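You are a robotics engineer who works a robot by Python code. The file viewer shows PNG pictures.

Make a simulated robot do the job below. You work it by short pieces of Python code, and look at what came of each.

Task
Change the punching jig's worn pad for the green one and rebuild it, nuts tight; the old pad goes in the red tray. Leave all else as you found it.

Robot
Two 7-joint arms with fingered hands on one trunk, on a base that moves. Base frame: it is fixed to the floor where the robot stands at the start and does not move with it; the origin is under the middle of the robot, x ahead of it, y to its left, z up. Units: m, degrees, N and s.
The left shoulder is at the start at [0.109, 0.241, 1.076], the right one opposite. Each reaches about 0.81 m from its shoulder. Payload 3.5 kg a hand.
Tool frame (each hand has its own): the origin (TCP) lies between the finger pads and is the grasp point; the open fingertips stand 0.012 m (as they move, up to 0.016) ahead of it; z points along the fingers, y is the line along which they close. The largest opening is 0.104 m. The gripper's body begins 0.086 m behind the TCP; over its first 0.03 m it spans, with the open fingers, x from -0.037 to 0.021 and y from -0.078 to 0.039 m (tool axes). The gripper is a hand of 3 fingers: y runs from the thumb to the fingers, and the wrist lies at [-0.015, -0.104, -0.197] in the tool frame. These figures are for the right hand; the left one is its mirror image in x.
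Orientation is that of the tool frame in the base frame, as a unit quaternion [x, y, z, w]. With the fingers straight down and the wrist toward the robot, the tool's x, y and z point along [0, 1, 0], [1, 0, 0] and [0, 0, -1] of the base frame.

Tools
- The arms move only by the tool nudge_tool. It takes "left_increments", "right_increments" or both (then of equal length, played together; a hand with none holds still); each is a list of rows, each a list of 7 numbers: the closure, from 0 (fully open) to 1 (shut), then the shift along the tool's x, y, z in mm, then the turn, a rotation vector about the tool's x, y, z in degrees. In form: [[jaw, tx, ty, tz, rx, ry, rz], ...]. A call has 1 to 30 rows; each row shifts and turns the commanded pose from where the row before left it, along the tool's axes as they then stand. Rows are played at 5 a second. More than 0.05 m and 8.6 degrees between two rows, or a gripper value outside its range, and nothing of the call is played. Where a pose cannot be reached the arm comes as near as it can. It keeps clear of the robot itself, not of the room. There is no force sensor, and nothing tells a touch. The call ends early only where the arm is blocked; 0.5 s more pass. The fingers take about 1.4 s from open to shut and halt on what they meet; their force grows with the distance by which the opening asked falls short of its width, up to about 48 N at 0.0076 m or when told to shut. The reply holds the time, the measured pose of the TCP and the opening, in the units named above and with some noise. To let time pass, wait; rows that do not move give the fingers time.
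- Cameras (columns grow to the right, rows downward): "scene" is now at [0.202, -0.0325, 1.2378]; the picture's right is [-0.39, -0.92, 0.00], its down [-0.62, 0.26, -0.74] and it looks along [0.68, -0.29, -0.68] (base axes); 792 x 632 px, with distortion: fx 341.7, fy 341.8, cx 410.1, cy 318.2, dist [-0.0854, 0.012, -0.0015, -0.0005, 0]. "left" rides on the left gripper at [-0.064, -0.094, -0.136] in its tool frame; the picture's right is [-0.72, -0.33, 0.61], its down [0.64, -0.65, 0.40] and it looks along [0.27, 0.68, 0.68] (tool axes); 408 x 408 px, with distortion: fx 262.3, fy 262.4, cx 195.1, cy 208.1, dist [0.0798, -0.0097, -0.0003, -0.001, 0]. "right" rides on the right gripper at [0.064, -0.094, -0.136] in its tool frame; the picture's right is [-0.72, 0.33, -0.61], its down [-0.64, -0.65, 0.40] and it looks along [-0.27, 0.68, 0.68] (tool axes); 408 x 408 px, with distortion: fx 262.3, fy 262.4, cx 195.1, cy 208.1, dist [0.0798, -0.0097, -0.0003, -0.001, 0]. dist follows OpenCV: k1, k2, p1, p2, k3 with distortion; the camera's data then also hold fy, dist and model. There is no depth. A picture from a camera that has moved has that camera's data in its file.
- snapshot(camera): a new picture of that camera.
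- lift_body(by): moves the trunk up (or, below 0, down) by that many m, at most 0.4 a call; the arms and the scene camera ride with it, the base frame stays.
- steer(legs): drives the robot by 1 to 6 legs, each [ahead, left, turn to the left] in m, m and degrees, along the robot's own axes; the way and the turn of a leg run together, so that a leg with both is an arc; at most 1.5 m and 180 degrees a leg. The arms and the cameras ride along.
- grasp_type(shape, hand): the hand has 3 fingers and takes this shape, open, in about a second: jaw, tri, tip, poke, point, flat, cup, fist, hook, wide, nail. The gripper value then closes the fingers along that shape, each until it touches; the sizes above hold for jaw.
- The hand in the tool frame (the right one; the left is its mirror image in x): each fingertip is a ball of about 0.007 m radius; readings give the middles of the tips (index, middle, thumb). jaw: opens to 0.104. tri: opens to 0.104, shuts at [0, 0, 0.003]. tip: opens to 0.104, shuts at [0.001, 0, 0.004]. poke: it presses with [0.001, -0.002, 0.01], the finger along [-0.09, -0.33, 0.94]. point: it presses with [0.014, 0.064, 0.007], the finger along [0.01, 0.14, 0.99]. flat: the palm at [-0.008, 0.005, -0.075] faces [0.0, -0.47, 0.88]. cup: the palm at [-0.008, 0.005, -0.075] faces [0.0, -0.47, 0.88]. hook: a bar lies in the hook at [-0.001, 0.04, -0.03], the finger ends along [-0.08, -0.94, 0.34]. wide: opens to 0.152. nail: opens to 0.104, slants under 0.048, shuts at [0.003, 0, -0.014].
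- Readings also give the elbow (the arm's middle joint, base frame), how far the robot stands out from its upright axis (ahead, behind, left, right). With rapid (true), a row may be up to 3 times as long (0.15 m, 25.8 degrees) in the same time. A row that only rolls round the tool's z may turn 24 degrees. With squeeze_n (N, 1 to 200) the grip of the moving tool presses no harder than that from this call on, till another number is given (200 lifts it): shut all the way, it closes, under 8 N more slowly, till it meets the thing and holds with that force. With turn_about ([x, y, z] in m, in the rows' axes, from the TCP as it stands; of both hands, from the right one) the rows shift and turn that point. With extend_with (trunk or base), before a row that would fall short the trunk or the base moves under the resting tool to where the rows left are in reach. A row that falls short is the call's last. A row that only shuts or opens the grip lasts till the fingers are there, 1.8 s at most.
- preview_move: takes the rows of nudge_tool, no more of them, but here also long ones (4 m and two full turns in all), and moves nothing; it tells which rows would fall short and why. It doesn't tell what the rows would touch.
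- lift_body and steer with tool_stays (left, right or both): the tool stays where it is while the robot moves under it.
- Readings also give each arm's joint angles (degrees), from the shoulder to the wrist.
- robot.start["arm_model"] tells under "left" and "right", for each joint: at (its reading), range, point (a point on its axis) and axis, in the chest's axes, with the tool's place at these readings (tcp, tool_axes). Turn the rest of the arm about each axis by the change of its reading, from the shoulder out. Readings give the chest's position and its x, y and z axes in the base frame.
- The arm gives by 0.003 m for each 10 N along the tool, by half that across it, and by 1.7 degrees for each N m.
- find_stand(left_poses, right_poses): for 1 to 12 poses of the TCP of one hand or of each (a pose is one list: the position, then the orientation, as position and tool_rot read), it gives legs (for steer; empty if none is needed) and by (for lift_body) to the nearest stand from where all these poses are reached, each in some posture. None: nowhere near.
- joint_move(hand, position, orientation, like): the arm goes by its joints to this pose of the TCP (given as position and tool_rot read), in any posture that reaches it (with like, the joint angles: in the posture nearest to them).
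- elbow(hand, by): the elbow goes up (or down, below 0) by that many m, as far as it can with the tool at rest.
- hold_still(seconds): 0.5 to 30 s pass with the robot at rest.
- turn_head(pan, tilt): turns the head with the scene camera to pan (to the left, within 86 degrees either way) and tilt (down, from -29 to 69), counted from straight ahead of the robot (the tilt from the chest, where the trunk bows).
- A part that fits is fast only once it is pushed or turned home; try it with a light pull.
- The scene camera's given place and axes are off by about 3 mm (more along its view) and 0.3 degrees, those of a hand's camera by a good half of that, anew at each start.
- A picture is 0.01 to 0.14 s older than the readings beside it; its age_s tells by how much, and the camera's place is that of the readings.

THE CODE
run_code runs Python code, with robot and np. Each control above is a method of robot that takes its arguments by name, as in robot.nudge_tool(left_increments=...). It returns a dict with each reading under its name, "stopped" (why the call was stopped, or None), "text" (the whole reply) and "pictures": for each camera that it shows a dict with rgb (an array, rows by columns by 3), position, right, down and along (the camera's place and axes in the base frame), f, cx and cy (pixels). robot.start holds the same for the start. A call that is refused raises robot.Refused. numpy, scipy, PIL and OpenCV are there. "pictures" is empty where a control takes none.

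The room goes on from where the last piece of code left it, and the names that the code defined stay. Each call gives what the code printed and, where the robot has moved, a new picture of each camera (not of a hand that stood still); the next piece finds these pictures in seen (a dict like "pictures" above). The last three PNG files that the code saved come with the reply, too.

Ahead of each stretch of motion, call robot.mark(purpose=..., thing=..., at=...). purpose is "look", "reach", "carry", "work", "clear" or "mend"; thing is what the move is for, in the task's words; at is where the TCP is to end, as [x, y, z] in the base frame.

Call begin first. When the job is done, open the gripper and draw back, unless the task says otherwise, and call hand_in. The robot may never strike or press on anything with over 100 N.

Request:
begin()

```text
The code runs in /workdir/runs/start0.
t: 0.0
left_position: [0.562, 0.0739, 1.0715]
left_tool_rot: [0.708, 0.707, 0.001, 0.0]
left_opening: 0.1036
left_shape: jaw
left_fingertips: [[-0.006, 0.0581, 0.0032], [0.0107, 0.0591, 0.0038], [-0.0005, -0.0588, 0.0025]]
left_joint angles: [105.3, 16.5, -52.7, 97.4, 55.3, -115.2, 61.2]
left_elbow: [0.4041, 0.3046, 1.0979]
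right_position: [0.4198, -0.388, 0.9575]
right_tool_rot: [0.708, 0.707, 0.0, -0.001]
right_opening: 0.1039
right_shape: jaw
right_fingertips: [[0.0062, 0.0579, 0.0035], [-0.0111, 0.059, 0.0038], [-0.0005, -0.0588, 0.0021]]
right_joint angles: [20.8, 64.7, 29.1, 135.4, 71.8, -102.4, 30.6]
right_elbow: [0.1479, -0.5174, 0.9638]
trunk travel left (down, up): [-0.175, 0.579]
robot x, y, heading: [-0.0008, -0.0012, -0.1]
stands out: [0.639, 0.24, 0.374, 0.594]
chest position: [0.0893, -0.0005, 1.0811]
chest axes: [[0.9685, 0.0, -0.2489], [0.0, 1.0, 0.0], [0.2489, 0.0, 0.9685]]
head pan, tilt: [-23.0, 42.6]
at 0 s; pictures: scene, right, left
```

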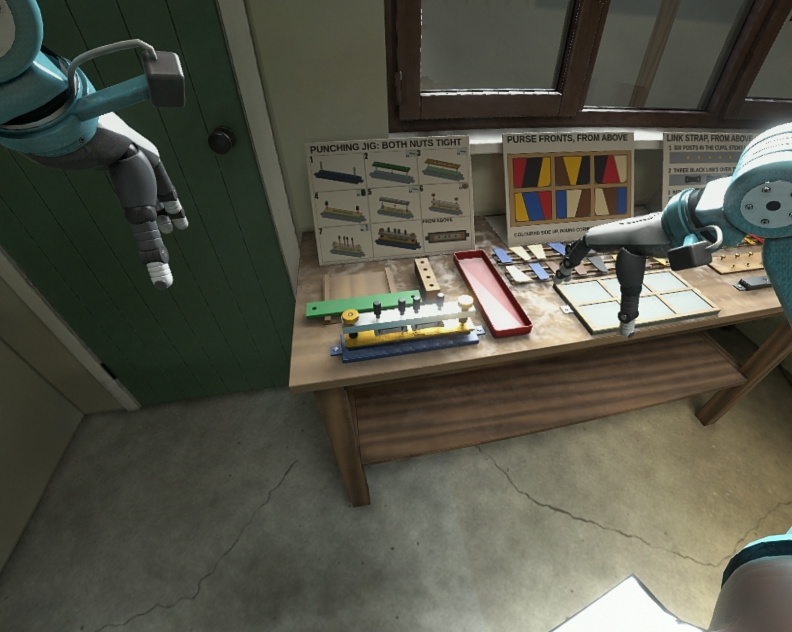

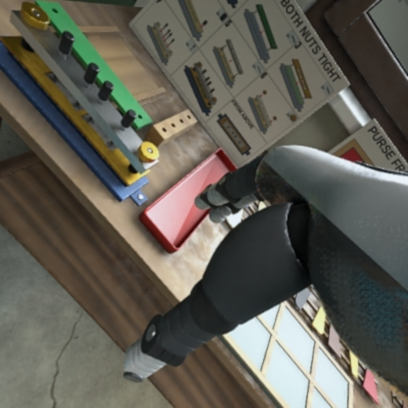

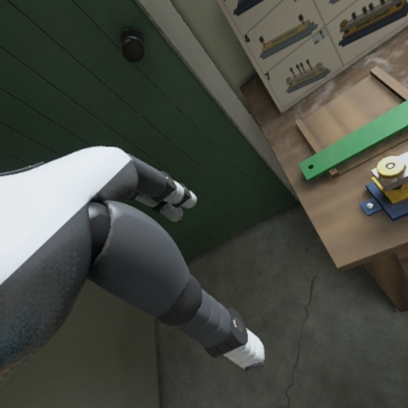

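```python
from PIL import Image
import cv2, json
st=robot.start
print(st.keys())
for k,v in st['pictures'].items():
    print(k,{a:b for a,b in v.items() if a!='rgb'})
print(st['arm_model'])
def crop(img,box,s,name):
    im=Image.fromarray(img).crop(box)
    im=im.resize((im.width*s,im.height*s),Image.LANCZOS); im.save(name)
sc=st['pictures']['scene']['rgb']
crop(sc,(295,125,485,275),6,'a.png')
crop(sc,(290,235,550,385),5,'b.png')
crop(st['pictures']['right']['rgb'],(0,0,340,260),4,'c.png')
```

```text
dict_keys(['stopped', 'text', 't', 'left_position', 'left_tool_rot', 'left_opening', 'left_shape', 'left_fingertips', 'left_joint angles', 'left_elbow', 'right_position', 'right_tool_rot', 'right_opening', 'right_shape', 'right_fingertips', 'right_joint angles', 'right_elbow', 'trunk travel left (down, up)', 'robot x, y, heading', 'stands out', 'chest position', 'chest axes', 'head pan, tilt', 'pictures', 'arm_model'])
scene {'position': array([ 0.202 , -0.0325,  1.2378]), 'right': array([-0.3915, -0.9202,  0.    ]), 'down': array([-0.6224,  0.2648, -0.7365]), 'along': array([ 0.6777, -0.2883, -0.6764]), 'f': 341.7, 'cx': 410.1, 'cy': 318.2, 'fy': 341.8, 'dist': array([-0.0854,  0.012 , -0.0015, -0.0005,  0.    ]), 'model': 'radial', 'age_s': 0.035}
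right {'position': array([ 0.3269, -0.3241,  1.0925]), 'right': array([ 0.3252, -0.7191,  0.6141]), 'down': array([-0.6534, -0.6403, -0.4038]), 'along': array([ 0.6836, -0.27  , -0.678 ]), 'f': 262.3, 'cx': 195.1, 'cy': 208.1, 'fy': 262.4, 'dist': array([ 0.0798, -0.0097, -0.0003, -0.001 ,  0.    ]), 'model': 'radial', 'age_s': 0.023}
left {'position': array([0.4684, 0.0097, 1.2083]), 'right': array([-0.3264, -0.7191, -0.6135]), 'down': array([-0.6532,  0.6407, -0.4034]), 'along': array([ 0.6832,  0.2691, -0.6789]), 'f': 262.3, 'cx': 195.1, 'cy': 208.1, 'fy': 262.4, 'dist': array([ 0.0798, -0.0097, -0.0003, -0.001 ,  0.    ]), 'model': 'radial', 'age_s': 0.041}
{'left': {'at': [105.29, 16.53, -52.74, 97.37, 55.34, -115.17, 61.21], 'range': [[-66.0, 170.0], [-23.0, 147.0], [-147.0, 147.0], [2.0, 144.0], [-164.0, 164.0], [-115.0, 115.0], [-172.0, 172.0]], 'point': [[0.02, 0.1735, 0.0], [0.02, 0.2405, 0.0], [0.1037, 0.2663, 0.0229], [0.3006, 0.3044, 0.0948], [0.3218, 0.239, 0.1583], [0.3103, 0.0889, 0.273], [0.3533, 0.0889, 0.2387]], 'axis': [[0.0, -1.0, 0.0], [-0.2637, 0.0, 0.9646], [-0.9247, -0.2845, -0.2528], [0.3761, -0.5804, -0.7223], [0.0604, 0.7932, -0.6059], [-0.5466, -0.4816, -0.685], [-0.7816, -0.0001, 0.6238]], 'slides': [False, False, False, False, False, False, False], 'tcp': [0.4606, 0.0738, 0.108], 'tool_axes': [[-0.0001, 1.0, 0.0], [0.9685, 0.0001, 0.2488], [0.2488, 0.0, -0.9685]]}, 'right': {'at': [20.76, 64.75, 29.13, 135.37, 71.76, -102.42, 30.62], 'range': [[-66.0, 170.0], [-23.0, 147.0], [-147.0, 147.0], [2.0, 144.0], [-164.0, 164.0], [-115.0, 115.0], [-172.0, 172.0]], 'point': [[0.02, -0.1735, 0.0], [0.02, -0.2405, 0.0], [0.0337, -0.3224, -0.0361], [0.0846, -0.5193, -0.0996], [0.1329, -0.4974, -0.0225], [0.2004, -0.4032, 0.1272], [0.2434, -0.4032, 0.0929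]], 'axis': [[0.0, -1.0, 0.0], [-0.9351, 0.0, -0.3545], [0.1512, -0.9044, -0.3989], [-0.7352, -0.3727, 0.5662], [0.3565, 0.4978, 0.7906], [0.3174, -0.8604, 0.3986], [0.7815, -0.0008, -0.6239]], 'slides': [False, False, False, False, False, False, False], 'tcp': [0.3506, -0.3883, -0.0379], 'tool_axes': [[0.0004, 1.0, -0.0007], [0.9686, -0.0002, 0.2486], [0.2486, -0.0008, -0.9686]]}}
at 0 s; pictures: a.png, b.png, c.png
```

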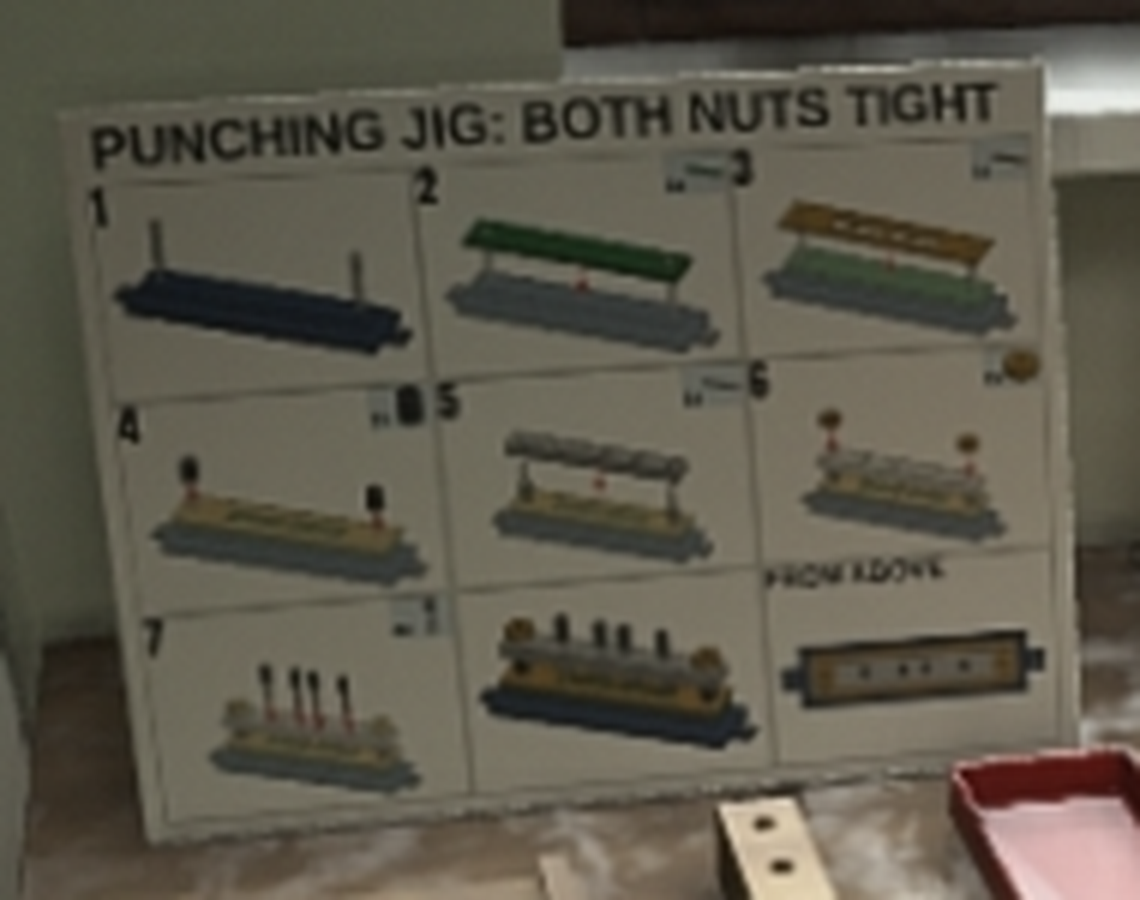

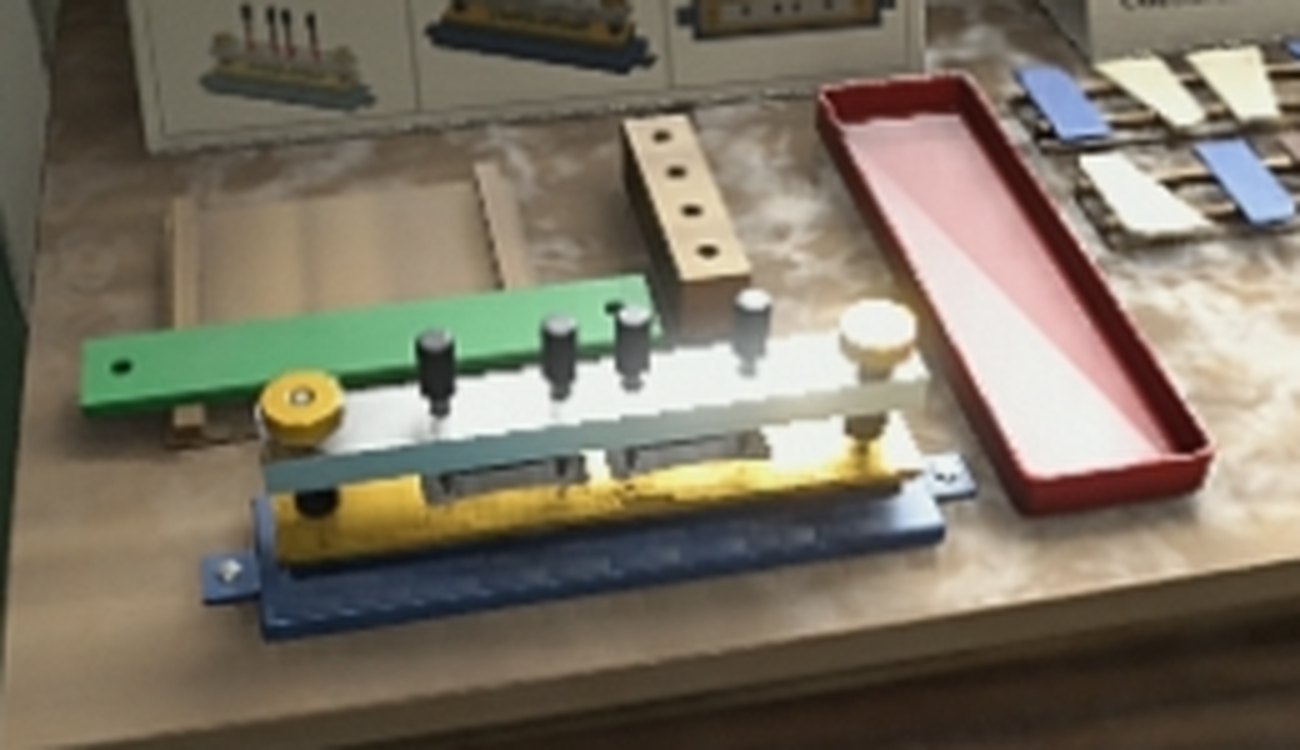

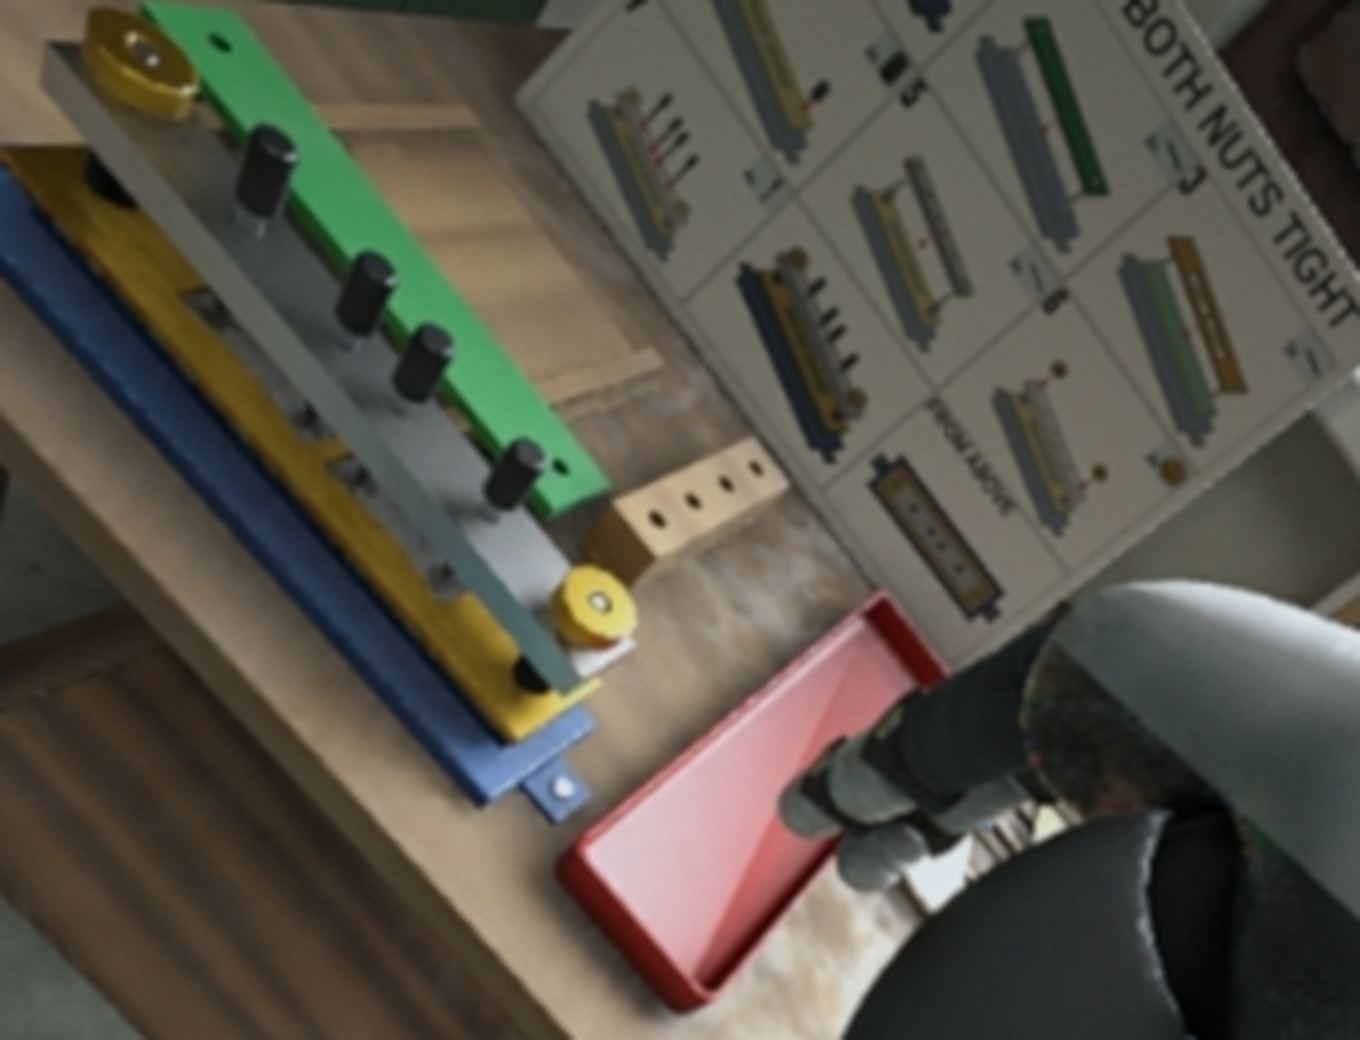

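```python
from scipy.spatial.transform import Rotation as Rot
from scipy.optimize import least_squares
from PIL import ImageDraw
np.set_printoptions(precision=4,suppress=True,linewidth=160)
def Kof(c): return np.array([[c['f'],0,c['cx']],[0,c['fy'],c['cy']],[0,0,1.]])
def Rof(c):
    M=np.array([c['right'],c['down'],c['along']]).T
    u,s,vt=np.linalg.svd(M); return u@vt
def ray(c,px):
    p=cv2.undistortPointsIter(np.array([[px]],float),Kof(c),np.array(c['dist']),None,None,(3,50,1e-9))[0,0]
    d=Rof(c)@np.array([p[0],p[1],1]); return np.array(c['position']),d/np.linalg.norm(d)
def onz(c,px,z):
    o,d=ray(c,px); return o+d*(z-o[2])/d[2]
def proj(c,P):
    P=np.atleast_2d(np.array(P,float)); Q=(P-c['position'])@Rof(c)
    uv,_=cv2.projectPoints(Q,np.zeros(3),np.zeros(3),Kof(c),np.array(c['dist'])); return uv[:,0,:]
def tri(obs):
    A=np.zeros((3,3));b=np.zeros(3)
    for c,px in obs:
        o,d=ray(c,px);M=np.eye(3)-np.outer(d,d);A+=M;b+=M@o
    P=np.linalg.solve(A,b)
    return P,[np.round(proj(c,P)[0]-px,2) for c,px in obs]
def snap(cam,n=6):
    L=[robot.snapshot(camera=cam)['pictures'][cam] for i in range(n)]
    c=dict(L[-1]); c['rgb']=np.mean([l['rgb'].astype(float) for l in L],0).round().astype(np.uint8)
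    for k in('position','right','down','along'): c[k]=np.mean([l[k] for l in L],0)
    c['spread']=np.std([l['position'] for l in L],0)
    return c
def zoom(c,box,s,name,pts=None,lines=None,grid=10,gamma=1.0):
    img=c['rgb'] if isinstance(c,dict) else c
    if gamma!=1: img=(255*(img/255.)**gamma).astype(np.uint8)
    im=Image.fromarray(img).crop(box); im=im.resize((im.width*s,im.height*s),Image.BICUBIC)
    d=ImageDraw.Draw(im)
    f=lambda u,v:((u-box[0]+.5)*s,(v-box[1]+.5)*s)
    if grid:
        for u in range((box[0]//grid+1)*grid,box[2],grid):
            x,_=f(u,0); d.line([x,0,x,8],fill='cyan'); d.text((x+2,8),str(u),fill='cyan')
        for v in range((box[1]//grid+1)*grid,box[3],grid):
            _,y=f(0,v); d.line([0,y,8,y],fill='cyan'); d.text((10,y-5),str(v),fill='cyan')
    if pts is not None:
        for u,v in proj(c,pts):
            x,y=f(u,v); d.line([x-5,y,x+5,y],fill='red'); d.line([x,y-5,x,y+5],fill='red')
    if lines is not None:
        for L in lines:
            d.line([f(u,v) for u,v in proj(c,L)],fill='magenta')
    if name: im.save(name)
    return im
S0=snap('scene');R0=snap('right');L0=snap('left')
print(S0['spread'],R0['spread'],S0['position'],R0['position'])
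zoom(S0,(295,240,545,375),6,'a.png')
zoom(R0,(0,0,250,260),5,'b.png')
zoom(L0,(280,50,408,280),6,'c.png')
```

```text
[0. 0. 0.] [0. 0. 0.] [ 0.202  -0.0325  1.2378] [ 0.3269 -0.3241  1.0925]
at 0 s; pictures: a.png, b.png, c.png
```

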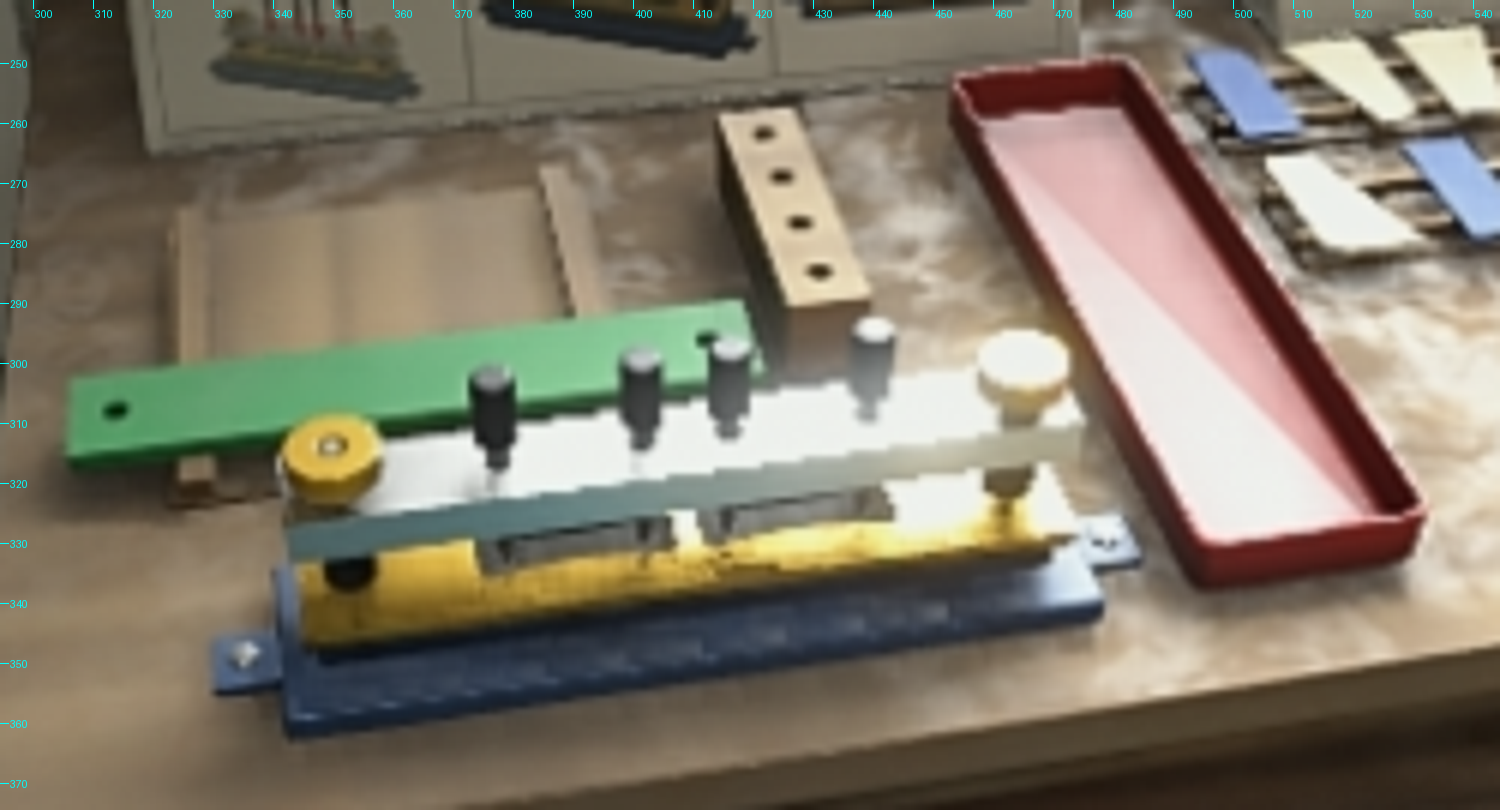

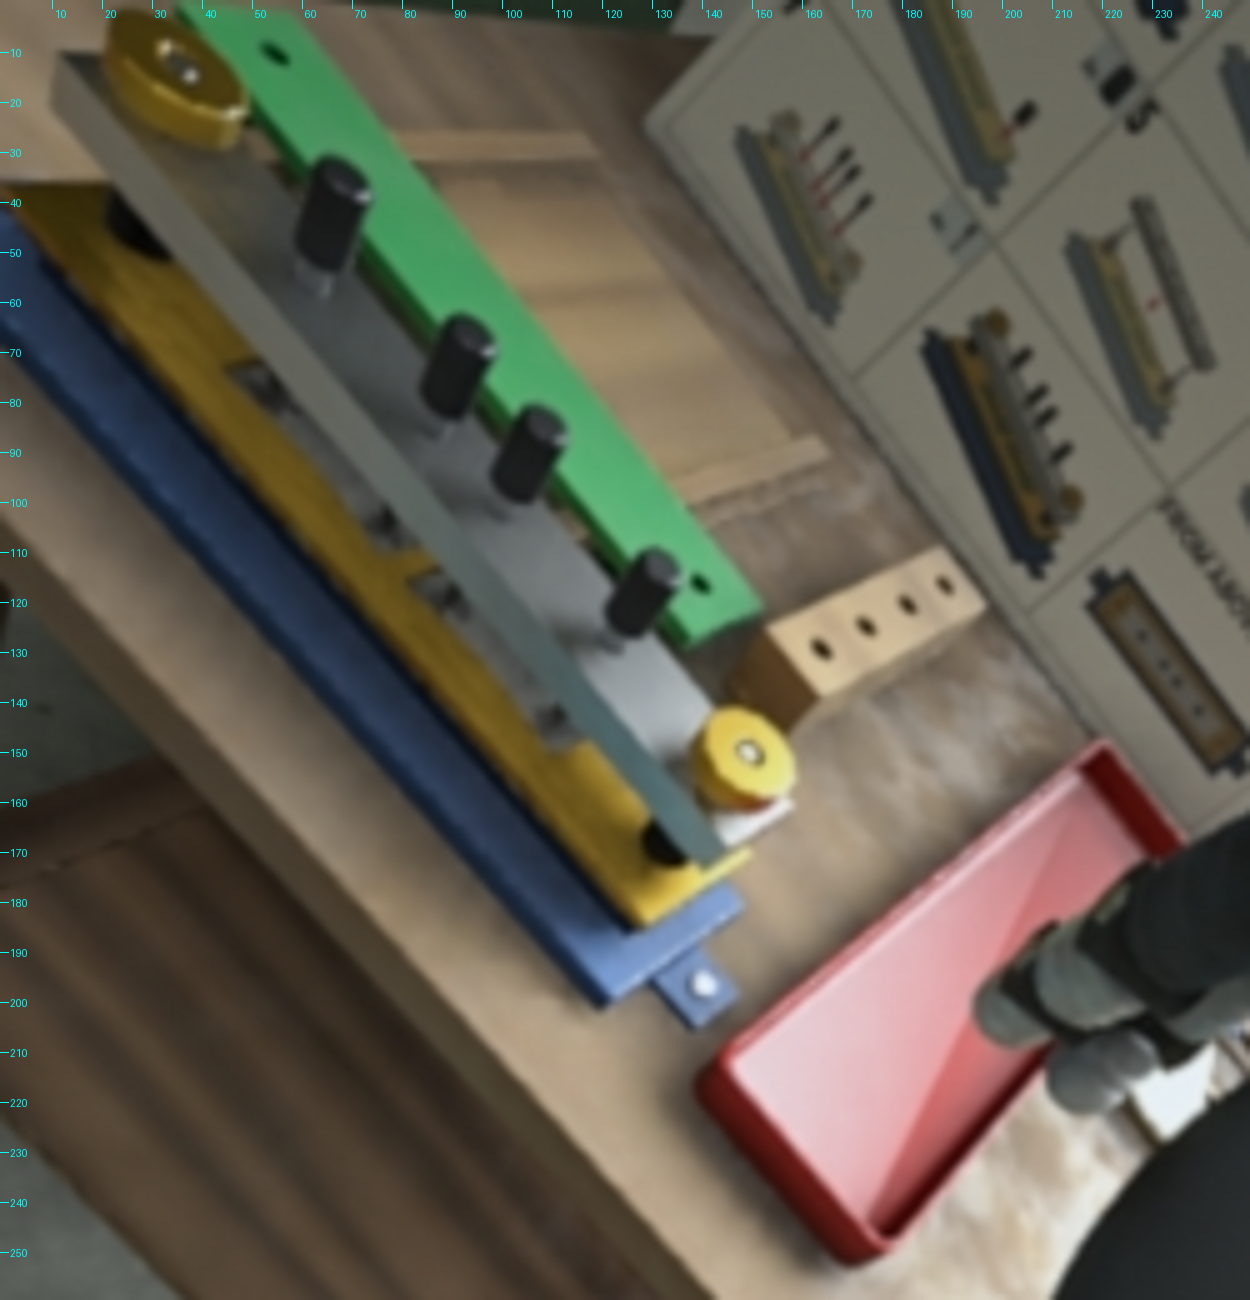

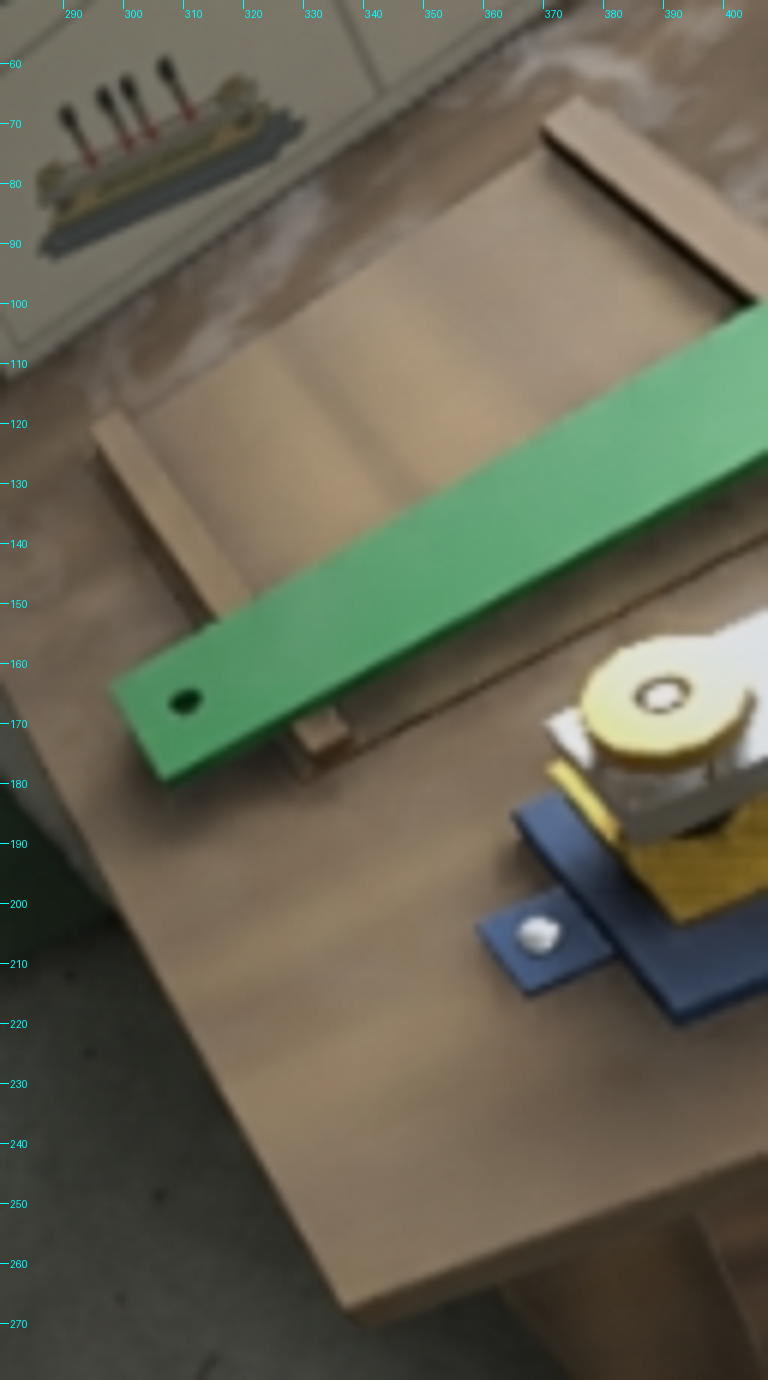

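```python
s=lambda x,y:(S0,np.array([295+x/6-.5,240+y/6-.5]))
r=lambda x,y:(R0,np.array([x/5-.5,y/5-.5]))
l=lambda x,y:(L0,np.array([280+x/6-.5,50+y/6-.5]))
obs0={
'studL':[s(331,445),r(179,61),l(662,694)],
'studR':[s(1023,355),r(748,752)],
'p1':[s(491,377),r(343,180)],
'p2':[s(641,357),r(470,337)],
'p3':[s(730,347),r(543,426)],
'p4':[s(874,328),r(660,567)],
'gL':[s(116,410),r(275,53),l(185,701)],
'gR':[s(707,339),r(700,583)],
'b1':[s(820,271),r(822,649)],
'b2':[s(800,222),r(866,626)],
'b3':[s(782,176),r(907,604)],
'b4':[s(764,132),r(945,585)],
'scrL':[s(245,655),l(538,935)],
'scrR':[s(1106,540),r(704,984)],
'gc_nl':[s(67,459),l(165,780)],
'gc_fl':[s(70,380),l(109,686)],
'gc_fr':[s(743,298),r(763,605)],
'gc_nr':[s(765,371),r(692,641)],
'y_nl':[s(302,646),l(682,922)],
'y_nr':[s(1080,537),r(645,922)],
'bar_nl':[s(288,528),r(62,52),l(625,822)],
'bar_nr':[s(1084,424),r(727,845)],
'base_nl':[s(286,717),l(678,1013)],
'base_nr':[s(1103,598),r(608,992)],
'blk_nl':[s(787,305),r(767,625)],
'blk_nr':[s(870,297),r(820,697)],
'blk_fl':[s(719,114),r(940,546)],
'blk_fr':[s(794,107),r(987,604)],
'railL_f':[s(190,208),l(104,418),r(590,145)],
'railR_f':[s(551,166),l(560,112),r(820,443)],
'railL_n':[s(197,481),l(326,740)],
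'tab_c':[(S0,np.array([289.5,386.5])),l(345,1308)],
'tray_nl':[s(1200,545),r(722,1060)],
'tray_nr':[s(1424,513),r(885,1243)],
'tray_fl':[s(952,78),r(1103,742)],
}
P0={}
for k,o in obs0.items():
    P0[k],e=tri(o); print(k,P0[k],e)
d=P0['studL']-P0['studR'];print(np.linalg.norm(d),np.degrees(np.arctan2(d[1],d[0])))
d=P0['gL']-P0['gR'];print(np.linalg.norm(d),np.degrees(np.arctan2(d[1],d[0])))
d=P0['b4']-P0['b1'];print(np.linalg.norm(d),np.degrees(np.arctan2(d[1],d[0])))
```

```text
studL [ 0.667  -0.1133  0.8281] [array([ 0.79, -0.51]), array([ 0.09, -0.14]), array([-0.91,  1.23])]
studR [ 0.6235 -0.3256  0.8257] [array([0.07, 0.37]), array([ 0.36, -0.35])]
p1 [ 0.6585 -0.1609  0.8441] [array([0.02, 0.15]), array([ 0.16, -0.15])]
p2 [ 0.6488 -0.2054  0.8444] [array([0.05, 0.36]), array([ 0.36, -0.34])]
p3 [ 0.6428 -0.2321  0.8445] [array([0.04, 0.27]), array([ 0.27, -0.26])]
p4 [ 0.6338 -0.2765  0.8445] [array([0.04, 0.3 ]), array([ 0.3 , -0.28])]
gL [ 0.797  -0.0609  0.7576] [array([ 0.88, -0.82]), array([-0.19,  0.17]), array([-0.72,  1.1 ])]
gR [ 0.7533 -0.2724  0.7542] [array([-0.03, -0.2 ]), array([-0.18,  0.16])]
b1 [ 0.7582 -0.3212  0.7683] [array([-0.02, -0.21]), array([-0.19,  0.16])]
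b2 [ 0.7903 -0.328   0.7679] [array([-0.01, -0.19]), array([-0.17,  0.14])]
b3 [ 0.8215 -0.3347  0.7684] [array([-0.01, -0.28]), array([-0.26,  0.2 ])]
b4 [ 0.8548 -0.342   0.7675] [array([-0.  , -0.27]), array([-0.24,  0.18])]
scrL [ 0.6775 -0.0762  0.7401] [array([ 0.85, -0.59]), array([-0.85,  1.04])]
scrR [ 0.6164 -0.3654  0.7372] [array([-0.19, -0.54]), array([-0.46,  0.54])]
gc_nl [ 0.7799 -0.0397  0.755 ] [array([ 1.04, -0.67]), array([-0.83,  1.18])]
gc_fl [ 0.8218 -0.0489  0.7563] [array([ 1.08, -0.74]), array([-0.81,  1.29])]
gc_fr [ 0.7681 -0.2939  0.7563] [array([-0.02, -0.14]), array([-0.12,  0.11])]
gc_nr [ 0.7282 -0.2851  0.7526] [array([0.02, 0.14]), array([ 0.12, -0.12])]
y_nl [ 0.6471 -0.0919  0.7692] [array([ 1.22, -0.92]), array([-1.35,  1.67])]
y_nr [ 0.5934 -0.3362  0.7703] [array([-0.16, -0.48]), array([-0.43,  0.49])]
bar_nl [ 0.6559 -0.0936  0.8115] [array([ 0.16, -0.83]), array([-0.44,  0.6 ]), array([-0.28,  0.57])]
bar_nr [ 0.6038 -0.3383  0.8096] [array([-0.04, -0.18]), array([-0.17,  0.17])]
base_nl [ 0.6378 -0.0806  0.7493] [array([ 0.76, -0.53]), array([-0.83,  0.96])]
base_nr [ 0.5822 -0.3422  0.748 ] [array([0.05, 0.12]), array([ 0.1 , -0.13])]
blk_nl [ 0.7443 -0.3009  0.7685] [array([-0.04, -0.35]), array([-0.32,  0.27])]
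blk_nr [ 0.7377 -0.3323  0.7669] [array([-0.02, -0.15]), array([-0.14,  0.12])]
blk_fl [ 0.8734 -0.3297  0.7682] [array([ 0.  , -0.22]), array([-0.2 ,  0.15])]
blk_fr [ 0.8667 -0.3613  0.7684] [array([ 0.01, -0.43]), array([-0.4 ,  0.28])]
railL_f [ 0.9245 -0.1157  0.7489] [array([ 0.94, -0.94]), array([-0.67,  1.43]), array([-0.12,  0.07])]
railR_f [ 0.8898 -0.262   0.751 ] [array([ 0.77, -0.61]), array([-0.81,  1.18]), array([-0.2 , -0.08])]
railL_n [ 0.7625 -0.0805  0.7443] [array([ 0.83, -0.61]), array([-0.73,  1.07])]
tab_c [0.6291 0.0246 0.728 ] [array([ 0.76, -0.36]), array([-0.66,  0.63])]
tray_nl [ 0.5868 -0.3828  0.7524] [array([0.1 , 0.25]), array([ 0.21, -0.27])]
tray_nr [ 0.5663 -0.4593  0.7578] [array([-0.09, -0.19]), array([-0.15,  0.22])]
tray_fl [ 0.8838 -0.4479  0.7516] [array([ 0.01, -0.22]), array([-0.21,  0.13])]
0.2167031008444766 78.431892145294
0.21606491019132476 78.31879824195394
0.09879553420762985 -12.12931329895619
at 0 s; pictures: none, as the robot has not moved
```

```python
a0=np.radians(78.4); U0=np.array([np.cos(a0),np.sin(a0),0]); V0=np.array([np.sin(a0),-np.cos(a0),0]); C0=(P0['studL']+P0['studR'])/2; C0[2]=0
for k,p in P0.items(): print(k,np.round([(p-C0)@U0*1e3,(p-C0)@V0*1e3,p[2]*1e3],1))
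AM=robot.start['arm_model']
def fk(hand,q,chest_p,chest_R,pts=False):
    m=AM[hand]; R=np.eye(3);t=np.zeros(3); out=[]
    for i in range(7):
        p=np.array(m['point'][i]);a=np.array(m['axis'][i]);a=a/np.linalg.norm(a)
        out.append(chest_p+chest_R@(R@p+t))
        Ri=Rot.from_rotvec(a*np.radians(q[i]-m['at'][i])).as_matrix()
        t=R@(p-Ri@p)+t; R=R@Ri
    P=chest_p+chest_R@(R@np.array(m['tcp'])+t); RR=chest_R@R@np.array(m['tool_axes']).T
    return (P,RR,out) if pts else (P,RR)
cp=np.array(st['chest position']);cR=np.array(st['chest axes']).T
print(fk('right',st['right_joint angles'],cp,cR))
def down(yaw):  # tool down; yaw = direction of tool y in base frame
    y=np.array([np.cos(np.radians(yaw)),np.sin(np.radians(yaw)),0]);z=np.array([0,0,-1.]);return np.array([np.cross(y,z),y,z]).T
def ik(hand,P,R,q0,cp,cR,w=0.0005):
    rg=np.array(AM[hand]['range']);mid=rg.mean(1);half=(rg[:,1]-rg[:,0])/2
    def f(q):
        p,r=fk(hand,q,cp,cR)
        return np.r_[(p-P),0.2*Rot.from_matrix(r@R.T).as_rotvec(),w*((q-mid)/half)**3,w*0.003*(q-q0)]
    s_=least_squares(f,np.clip(q0,rg[:,0]+.1,rg[:,1]-.1),bounds=(rg[:,0],rg[:,1]))
    return s_.x,np.linalg.norm(s_.fun[:6])
qr=np.array(st['right_joint angles'])
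for (jx,jy) in [(0.40,-0.12),(0.46,-0.12),(0.46,-0.2)]:
  for dz in (0,0.08):
    print('jig',jx,jy,'dz',dz)
    for name,(u,v,z) in dict(nutL=(.108,0,.825),nutR=(-.108,0,.825)).items():
        ok=[]
        for sgn in(1,-1):
            q=qr.copy()
            for yaw in range(0,181*sgn,15*sgn):
                q,e=ik('right',np.array([jx+v,jy+u,z]),down(yaw),q,cp+[0,0,dz],cR)
                if e>0.001:break
                ok.append(yaw)
        print(name,min(ok) if ok else None,max(ok) if ok else None)
    for name,(u,v,z,yaw) in dict(rack=(.085,.23,.76,0),blk=(-.08,.23,.84,0),tray=(-.22,.13,.76,90),tray2=(-.22,.13,.76,-90),jig=(0,0,.77,0),jigup=(0.05,0,.93,0)).items():
        q,e=ik('right',np.array([jx+v,jy+u,z]),down(yaw),qr,cp+[0,0,dz],cR); print(name,q.round(),round(e,4))
```

```text
studL [108.3  -0.1 828.1]
studR [-108.3    0.1  825.7]
p1 [ 60.    1.2 844.1]
p2 [ 14.4   0.6 844.4]
p3 [-12.9   0.1 844.5]
p4 [-58.2   0.3 844.5]
gL [185.8 116.8 757.6]
gR [-30.2 116.5 754.2]
b1 [-77.  131.1 768.3]
b2 [-77.2 163.9 767.9]
b3 [-77.5 195.8 768.4]
b4 [-77.9 229.9 767.5]
scrL [146.8   2.8 740.1]
scrR [-148.8    1.1  737.2]
gc_nl [203.1  95.7 755. ]
gc_fl [202.6 138.7 756.3]
gc_fr [-48.2 135.3 756.3]
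gc_nr [-47.7  94.5 752.6]
y_nl [125.3 -23.9 769.2]
y_nr [-124.8  -27.3  770.3]
bar_nl [125.4 -14.9 811.5]
bar_nr [-124.8  -16.8  809.6]
base_nl [134.5 -35.2 749.3]
base_nr [-132.9  -37.   748. ]
blk_nl [-59.9 113.4 768.5]
blk_nr [-91.9 113.3 766.9]
blk_fl [-62.2 245.7 768.2]
blk_fr [-94.5 245.4 768.4]
railL_f [157.7 252.7 748.9]
railR_f [  7.5 248.1 751. ]
railL_n [159.7  86.9 744.3]
tab_c [235.8 -64.9 728. ]
tray_nl [-171.7  -24.4  752.4]
tray_nr [-250.9  -29.1  757.8]
tray_fl [-175.8  279.6  751.6]
(array([ 0.4194, -0.3883,  0.9571]), array([[-0.0013,  1.    ,  0.0001],
       [ 1.    ,  0.0014,  0.0001],
       [ 0.0001,  0.0001, -1.    ]]))
jig 0.4 -0.12 dz 0
nutL -75 180
nutR None None
rack [ 76.  14. -72.  83.  28. -79.  65.] 0.0
blk [ 82.  41. -66.  99.  45. -78.  53.] 0.0
tray [ 64.  55. -48.  75. 103. -84. -80.] 0.0
tray2 [  42.  -11.    9.   98.  -55. -109.   59.] 0.0
jig [  76.   40.  -92.  143.   24. -101.   96.] 0.0
jigup [127.  26. -96. 141.  72. -92. 115.] 0.0
jig 0.4 -0.12 dz 0.08
nutL -45 180
nutR None None
rack [ 64.   9. -66.  73.  16. -71.  59.] 0.0
blk [ 64.  36. -55.  95.  32. -75.  48.] 0.0
tray [ 56.  47. -43.  65.  97. -81. -89.] 0.0
tray2 [  36.   -5.    4.   90.  -45. -104.   74.] 0.0
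jig [  8.  15. -35. 133. -14. -89.  36.] 0.0
jigup [ 113.   24. -104.  142.   53.  -95.  119.] 0.0
jig 0.46 -0.12 dz 0
nutL -105 180
nutR -90 180
rack [ 79.   6. -69.  62.  30. -70.  55.] 0.0
blk [ 82.  32. -61.  81.  43. -75.  42.] 0.0
tray [ 75.  42. -53.  50. 100. -88. -89.] 0.0
tray2 [  52.   -8.    9.   80.  -51. -106.   67.] 0.0
jig [ 75.  40. -84. 132.  27. -94.  87.] 0.0
jigup [121.  29. -95. 130.  67. -91. 102.] 0.0
jig 0.46 -0.12 dz 0.08
nutL -75 180
nutR -90 180
rack [ 72.   2. -67.  50.  23. -59.  53.] 0.0
blk [ 68.  27. -51.  76.  32. -70.  37.] 0.0
tray [  70.   33.  -44.   33.   90.  -86. -102.] 0.0
tray2 [  48.   -1.    1.   71.  -39. -101.   81.] 0.0
jig [ 26.  23. -43. 123.  -2. -89.  48.] 0.0
jigup [106.  29. -98. 131.  50. -92. 104.] 0.0
jig 0.46 -0.2 dz 0
nutL -105 180
nutR -105 180
rack [ 74.  17. -60.  72.  30. -71.  47.] 0.0
blk [ 78.  39. -53.  80.  47. -73.  32.] 0.0
tray [  86.   33.  -43.   12.   85.  -98. -115.] 0.0006
tray2 [ 54.  -3.  18.  78. -50. -99.  60.] 0.0
jig [ 57.  55. -64. 136.  27. -86.  71.] 0.0
jigup [115.  47. -89. 138.  64. -91.  90.] 0.0
jig 0.46 -0.2 dz 0.08
nutL -75 180
nutR -105 180
rack [ 66.  13. -57.  61.  22. -61.  44.] 0.0
blk [ 65.  33. -42.  75.  36. -67.  26.] 0.0
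tray [  78.   31.  -40.   11.   84.  -89. -120.] 0.0149
tray2 [ 49.   4.   9.  68. -38. -94.  74.] 0.0
jig [ 26.  42. -41. 127.  10. -80.  54.] 0.0
jigup [ 96.  47. -88. 139.  46. -91.  90.] 0.0
at 0 s; pictures: none, as the robot has not moved
```

```python
robot.mark(purpose="reach",thing="punching jig",at=[0.56,-0.44,0.957])
rr=robot.steer(legs=[[0.222,0.043,-11.6]])
print(rr['text'])
S1=snap('scene');R1=snap('right');L1=snap('left')
uv=proj(S1,[P0['studL'],P0['studR'],P0['b4'],P0['gL']]);print(uv)
zoom(S1,(240,250,560,500),4,'a.png',pts=list(P0.values()),grid=20)
```

```text
t: 2.0
left_position: [0.7922, -0.0216, 1.0715]
left_tool_rot: [0.774, 0.633, -0.001, 0.0]
left_opening: 0.1036
left_shape: jaw
left_fingertips: [[-0.006, 0.0581, 0.0032], [0.0107, 0.0591, 0.0038], [-0.0005, -0.0588, 0.0025]]
left_joint angles: [105.3, 16.5, -52.7, 97.4, 55.3, -115.2, 61.2]
left_elbow: [0.6816, 0.235, 1.0968]
right_position: [0.5592, -0.4456, 0.9561]
right_tool_rot: [0.775, 0.632, 0.0, 0.0]
right_opening: 0.1039
right_shape: jaw
right_fingertips: [[0.0062, 0.0579, 0.0035], [-0.0111, 0.059, 0.0038], [-0.0005, -0.0588, 0.0021]]
right_joint angles: [20.8, 64.7, 29.1, 135.4, 71.7, -102.4, 30.6]
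right_elbow: [0.2674, -0.5166, 0.9642]
trunk travel left (down, up): [-0.175, 0.579]
robot x, y, heading: [0.2211, 0.0217, -11.7]
stands out: [0.639, 0.24, 0.374, 0.594]
chest position: [0.3132, 0.0019, 1.0806]
chest axes: [[0.9488, -0.1939, -0.2493], [0.2002, 0.9797, 0.0], [0.2442, -0.05, 0.9684]]
head pan, tilt: [-23.0, 42.6]
[[341.2512 421.7238]
 [480.1666 373.0389]
 [404.8149 314.0139]
 [284.0648 401.6323]]
at 2 s; pictures: scene, right, left, a.png
```

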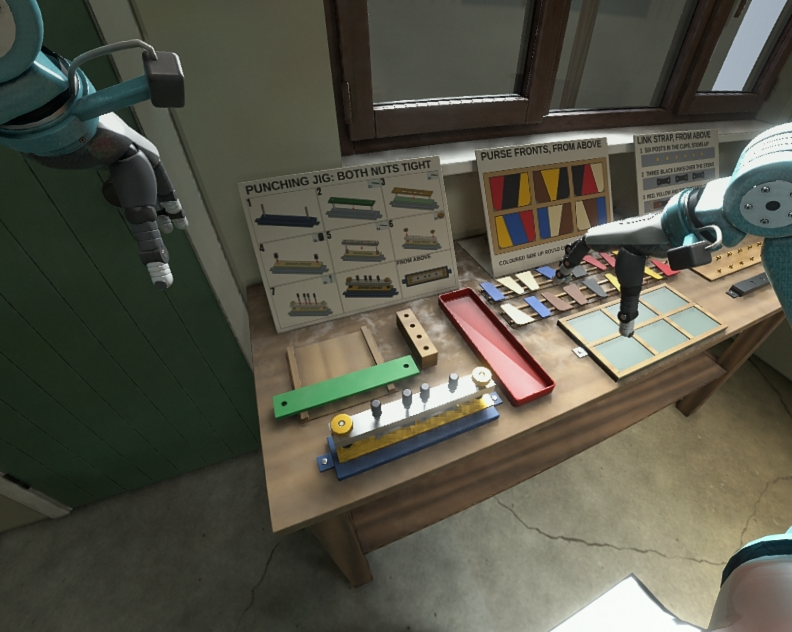

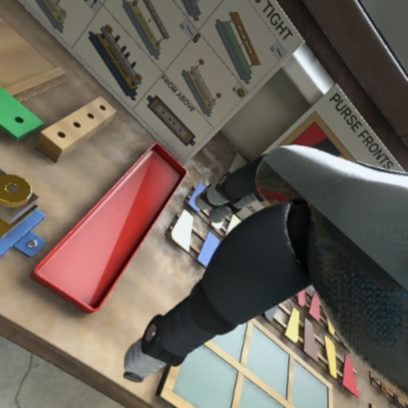

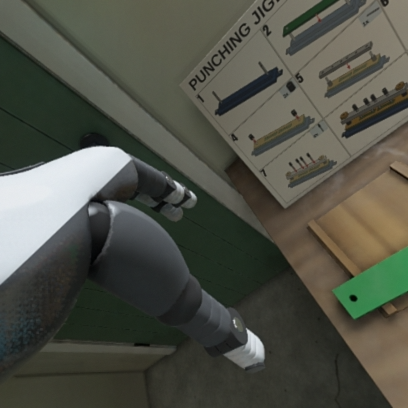

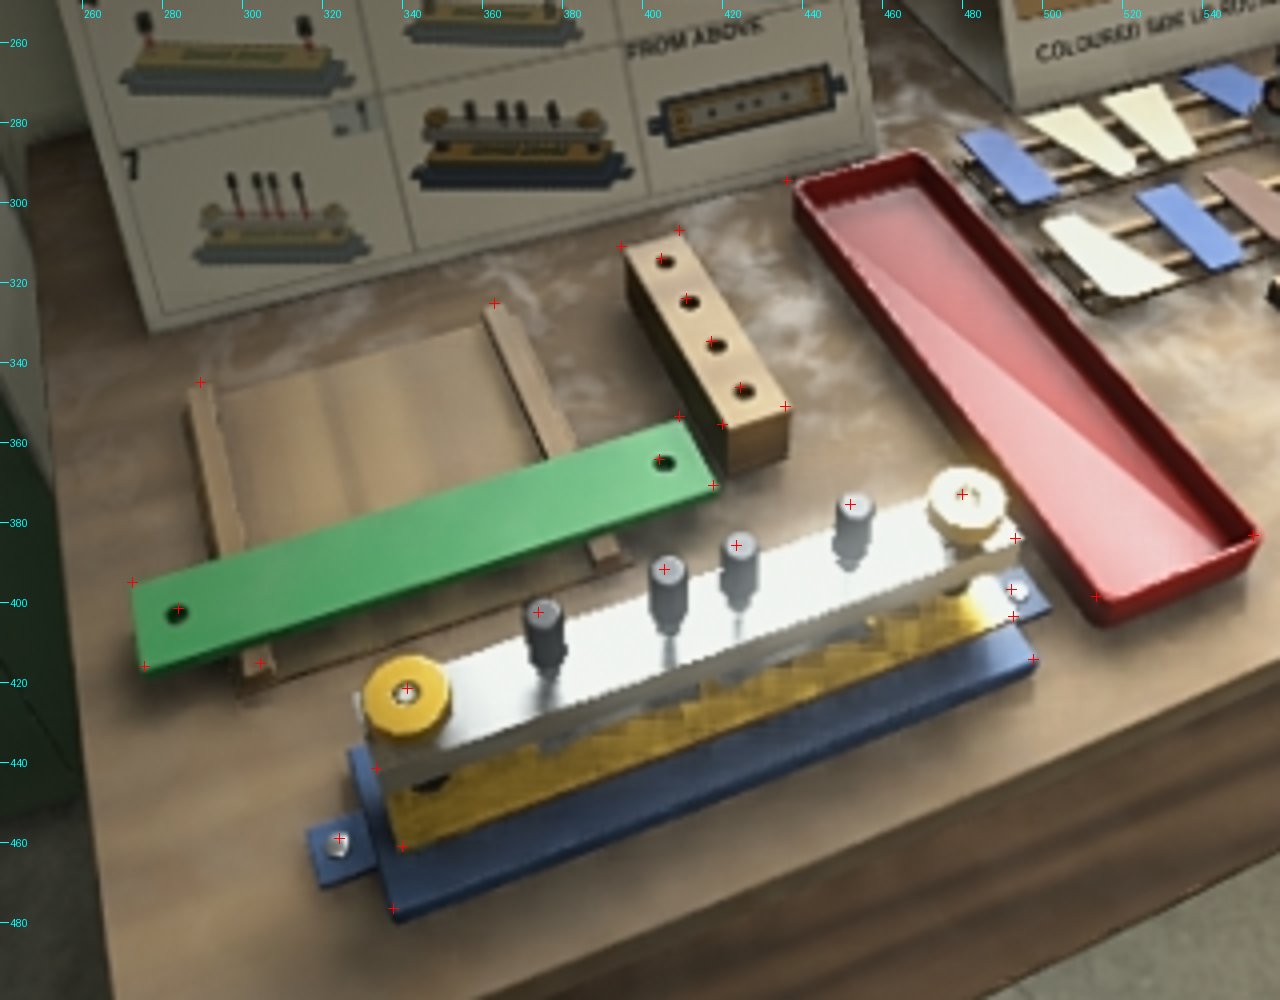

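```python
def tcp_of(r,h): return np.array(r[h+'_position']),Rot.from_quat(r[h+'_tool_rot']).as_matrix()
for r_,c,h in[(st,R0,'right'),(rr,R1,'right'),(st,L0,'left'),(rr,L1,'left')]:
    p,R=tcp_of(r_,h); print(h,R.T@(c['position']-p),(R.T@Rof(c)).T.ravel())
    p2,R2=fk(h,r_[h+'_joint angles'],np.array(r_['chest position']),np.array(r_['chest axes']).T); print('  fk',p2-p,R2.T@(c['position']-p2))
x=robot.snapshot(camera='right');print(x['text']);print(x['pictures']['right']['position'],rr['pictures']['right']['position'])
zoom(S1,(265,300,445,440),8,'a.png')
zoom(S1,(310,355,510,490),8,'b.png')
zoom(R1,(0,80,200,320),6,'c.png')
```

```text
right [ 0.064  -0.0932 -0.1348] [-0.7178  0.3253 -0.6156 -0.6418 -0.6519  0.4038 -0.27    0.685   0.6767]
  fk [-0.0004 -0.0003 -0.0004] [ 0.0644 -0.0924 -0.1354]
right [ 0.0642 -0.0936 -0.1365] [-0.7191  0.3269 -0.6131 -0.641  -0.6527  0.4038 -0.2682  0.6834  0.679 ]
  fk [-0.0001  0.0011  0.0004] [ 0.0631 -0.0931 -0.1362]
left [-0.0641 -0.0933 -0.137 ] [-0.7204 -0.3263  0.612   0.6392 -0.6547  0.4034  0.2691  0.6818  0.6802]
  fk [ 0.0002 -0.0007 -0.0001] [-0.0635 -0.0936 -0.137 ]
left [-0.0629 -0.094  -0.1353] [-0.7178 -0.3267  0.6148  0.6421 -0.652   0.4032  0.2691  0.6843  0.6778]
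  fk [-0.001   0.001  -0.0008] [-0.0636 -0.0925 -0.1364]
taken
Traceback (most recent call last):
  File "code6", line 6, in <module>
    x=robot.snapshot(camera='right');print(x['text']);print(x['pictures']['right']['position'],rr['pictures']['right']['position'])
                                                                                               ~~~~~~~~~~~~~~^^^^^^^^^
KeyError: 'right'
at 2 s; pictures: none, as the robot has not moved
```

```python
for c in (S0,S1,R0,R1,L0,L1): print(c['position'],c['right'],c['down'],c['along'])
for a,b in((S0,S1),(R0,R1),(L0,L1)):
    D=Rof(b)@Rof(a).T; print(Rot.from_matrix(D).as_rotvec(degrees=True), b['position']-D@a['position'])
zoom(S1,(265,300,445,440),8,'a.png')
zoom(S1,(310,355,510,490),8,'b.png')
zoom(R1,(0,80,200,320),6,'c.png')
```

```text
[ 0.202  -0.0325  1.2378] [-0.3915 -0.9202  0.    ] [-0.6224  0.2648 -0.7365] [ 0.6777 -0.2883 -0.6764]
[ 0.417  -0.0532  1.2377] [-0.5678 -0.8232  0.0001] [-0.5571  0.3841 -0.7363] [ 0.606  -0.4181 -0.6767]
[ 0.3269 -0.3241  1.0925] [ 0.3252 -0.7191  0.6141] [-0.6534 -0.6403 -0.4038] [ 0.6836 -0.27   -0.678 ]
[ 0.4804 -0.3639  1.0926] [ 0.1756 -0.7702  0.6131] [-0.7684 -0.4966 -0.4038] [ 0.6155 -0.4002 -0.6789]
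[0.4684 0.0097 1.2083] [-0.3264 -0.7191 -0.6135] [-0.6532  0.6407 -0.4034] [ 0.6832  0.2691 -0.6789]
[ 0.6878 -0.0644  1.207 ] [-0.4637 -0.6395 -0.6133] [-0.5122  0.7582 -0.4034] [ 0.723   0.1271 -0.679 ]
[  0.0032   0.0222 -11.5485] [ 0.2251  0.0192 -0.    ]
[  0.06     0.0484 -11.5109] [0.2239 0.0201 0.0007]
[ -0.0099   0.0133 -11.523 ] [ 0.2266  0.0195 -0.0012]
at 2 s; pictures: a.png, b.png, c.png
```

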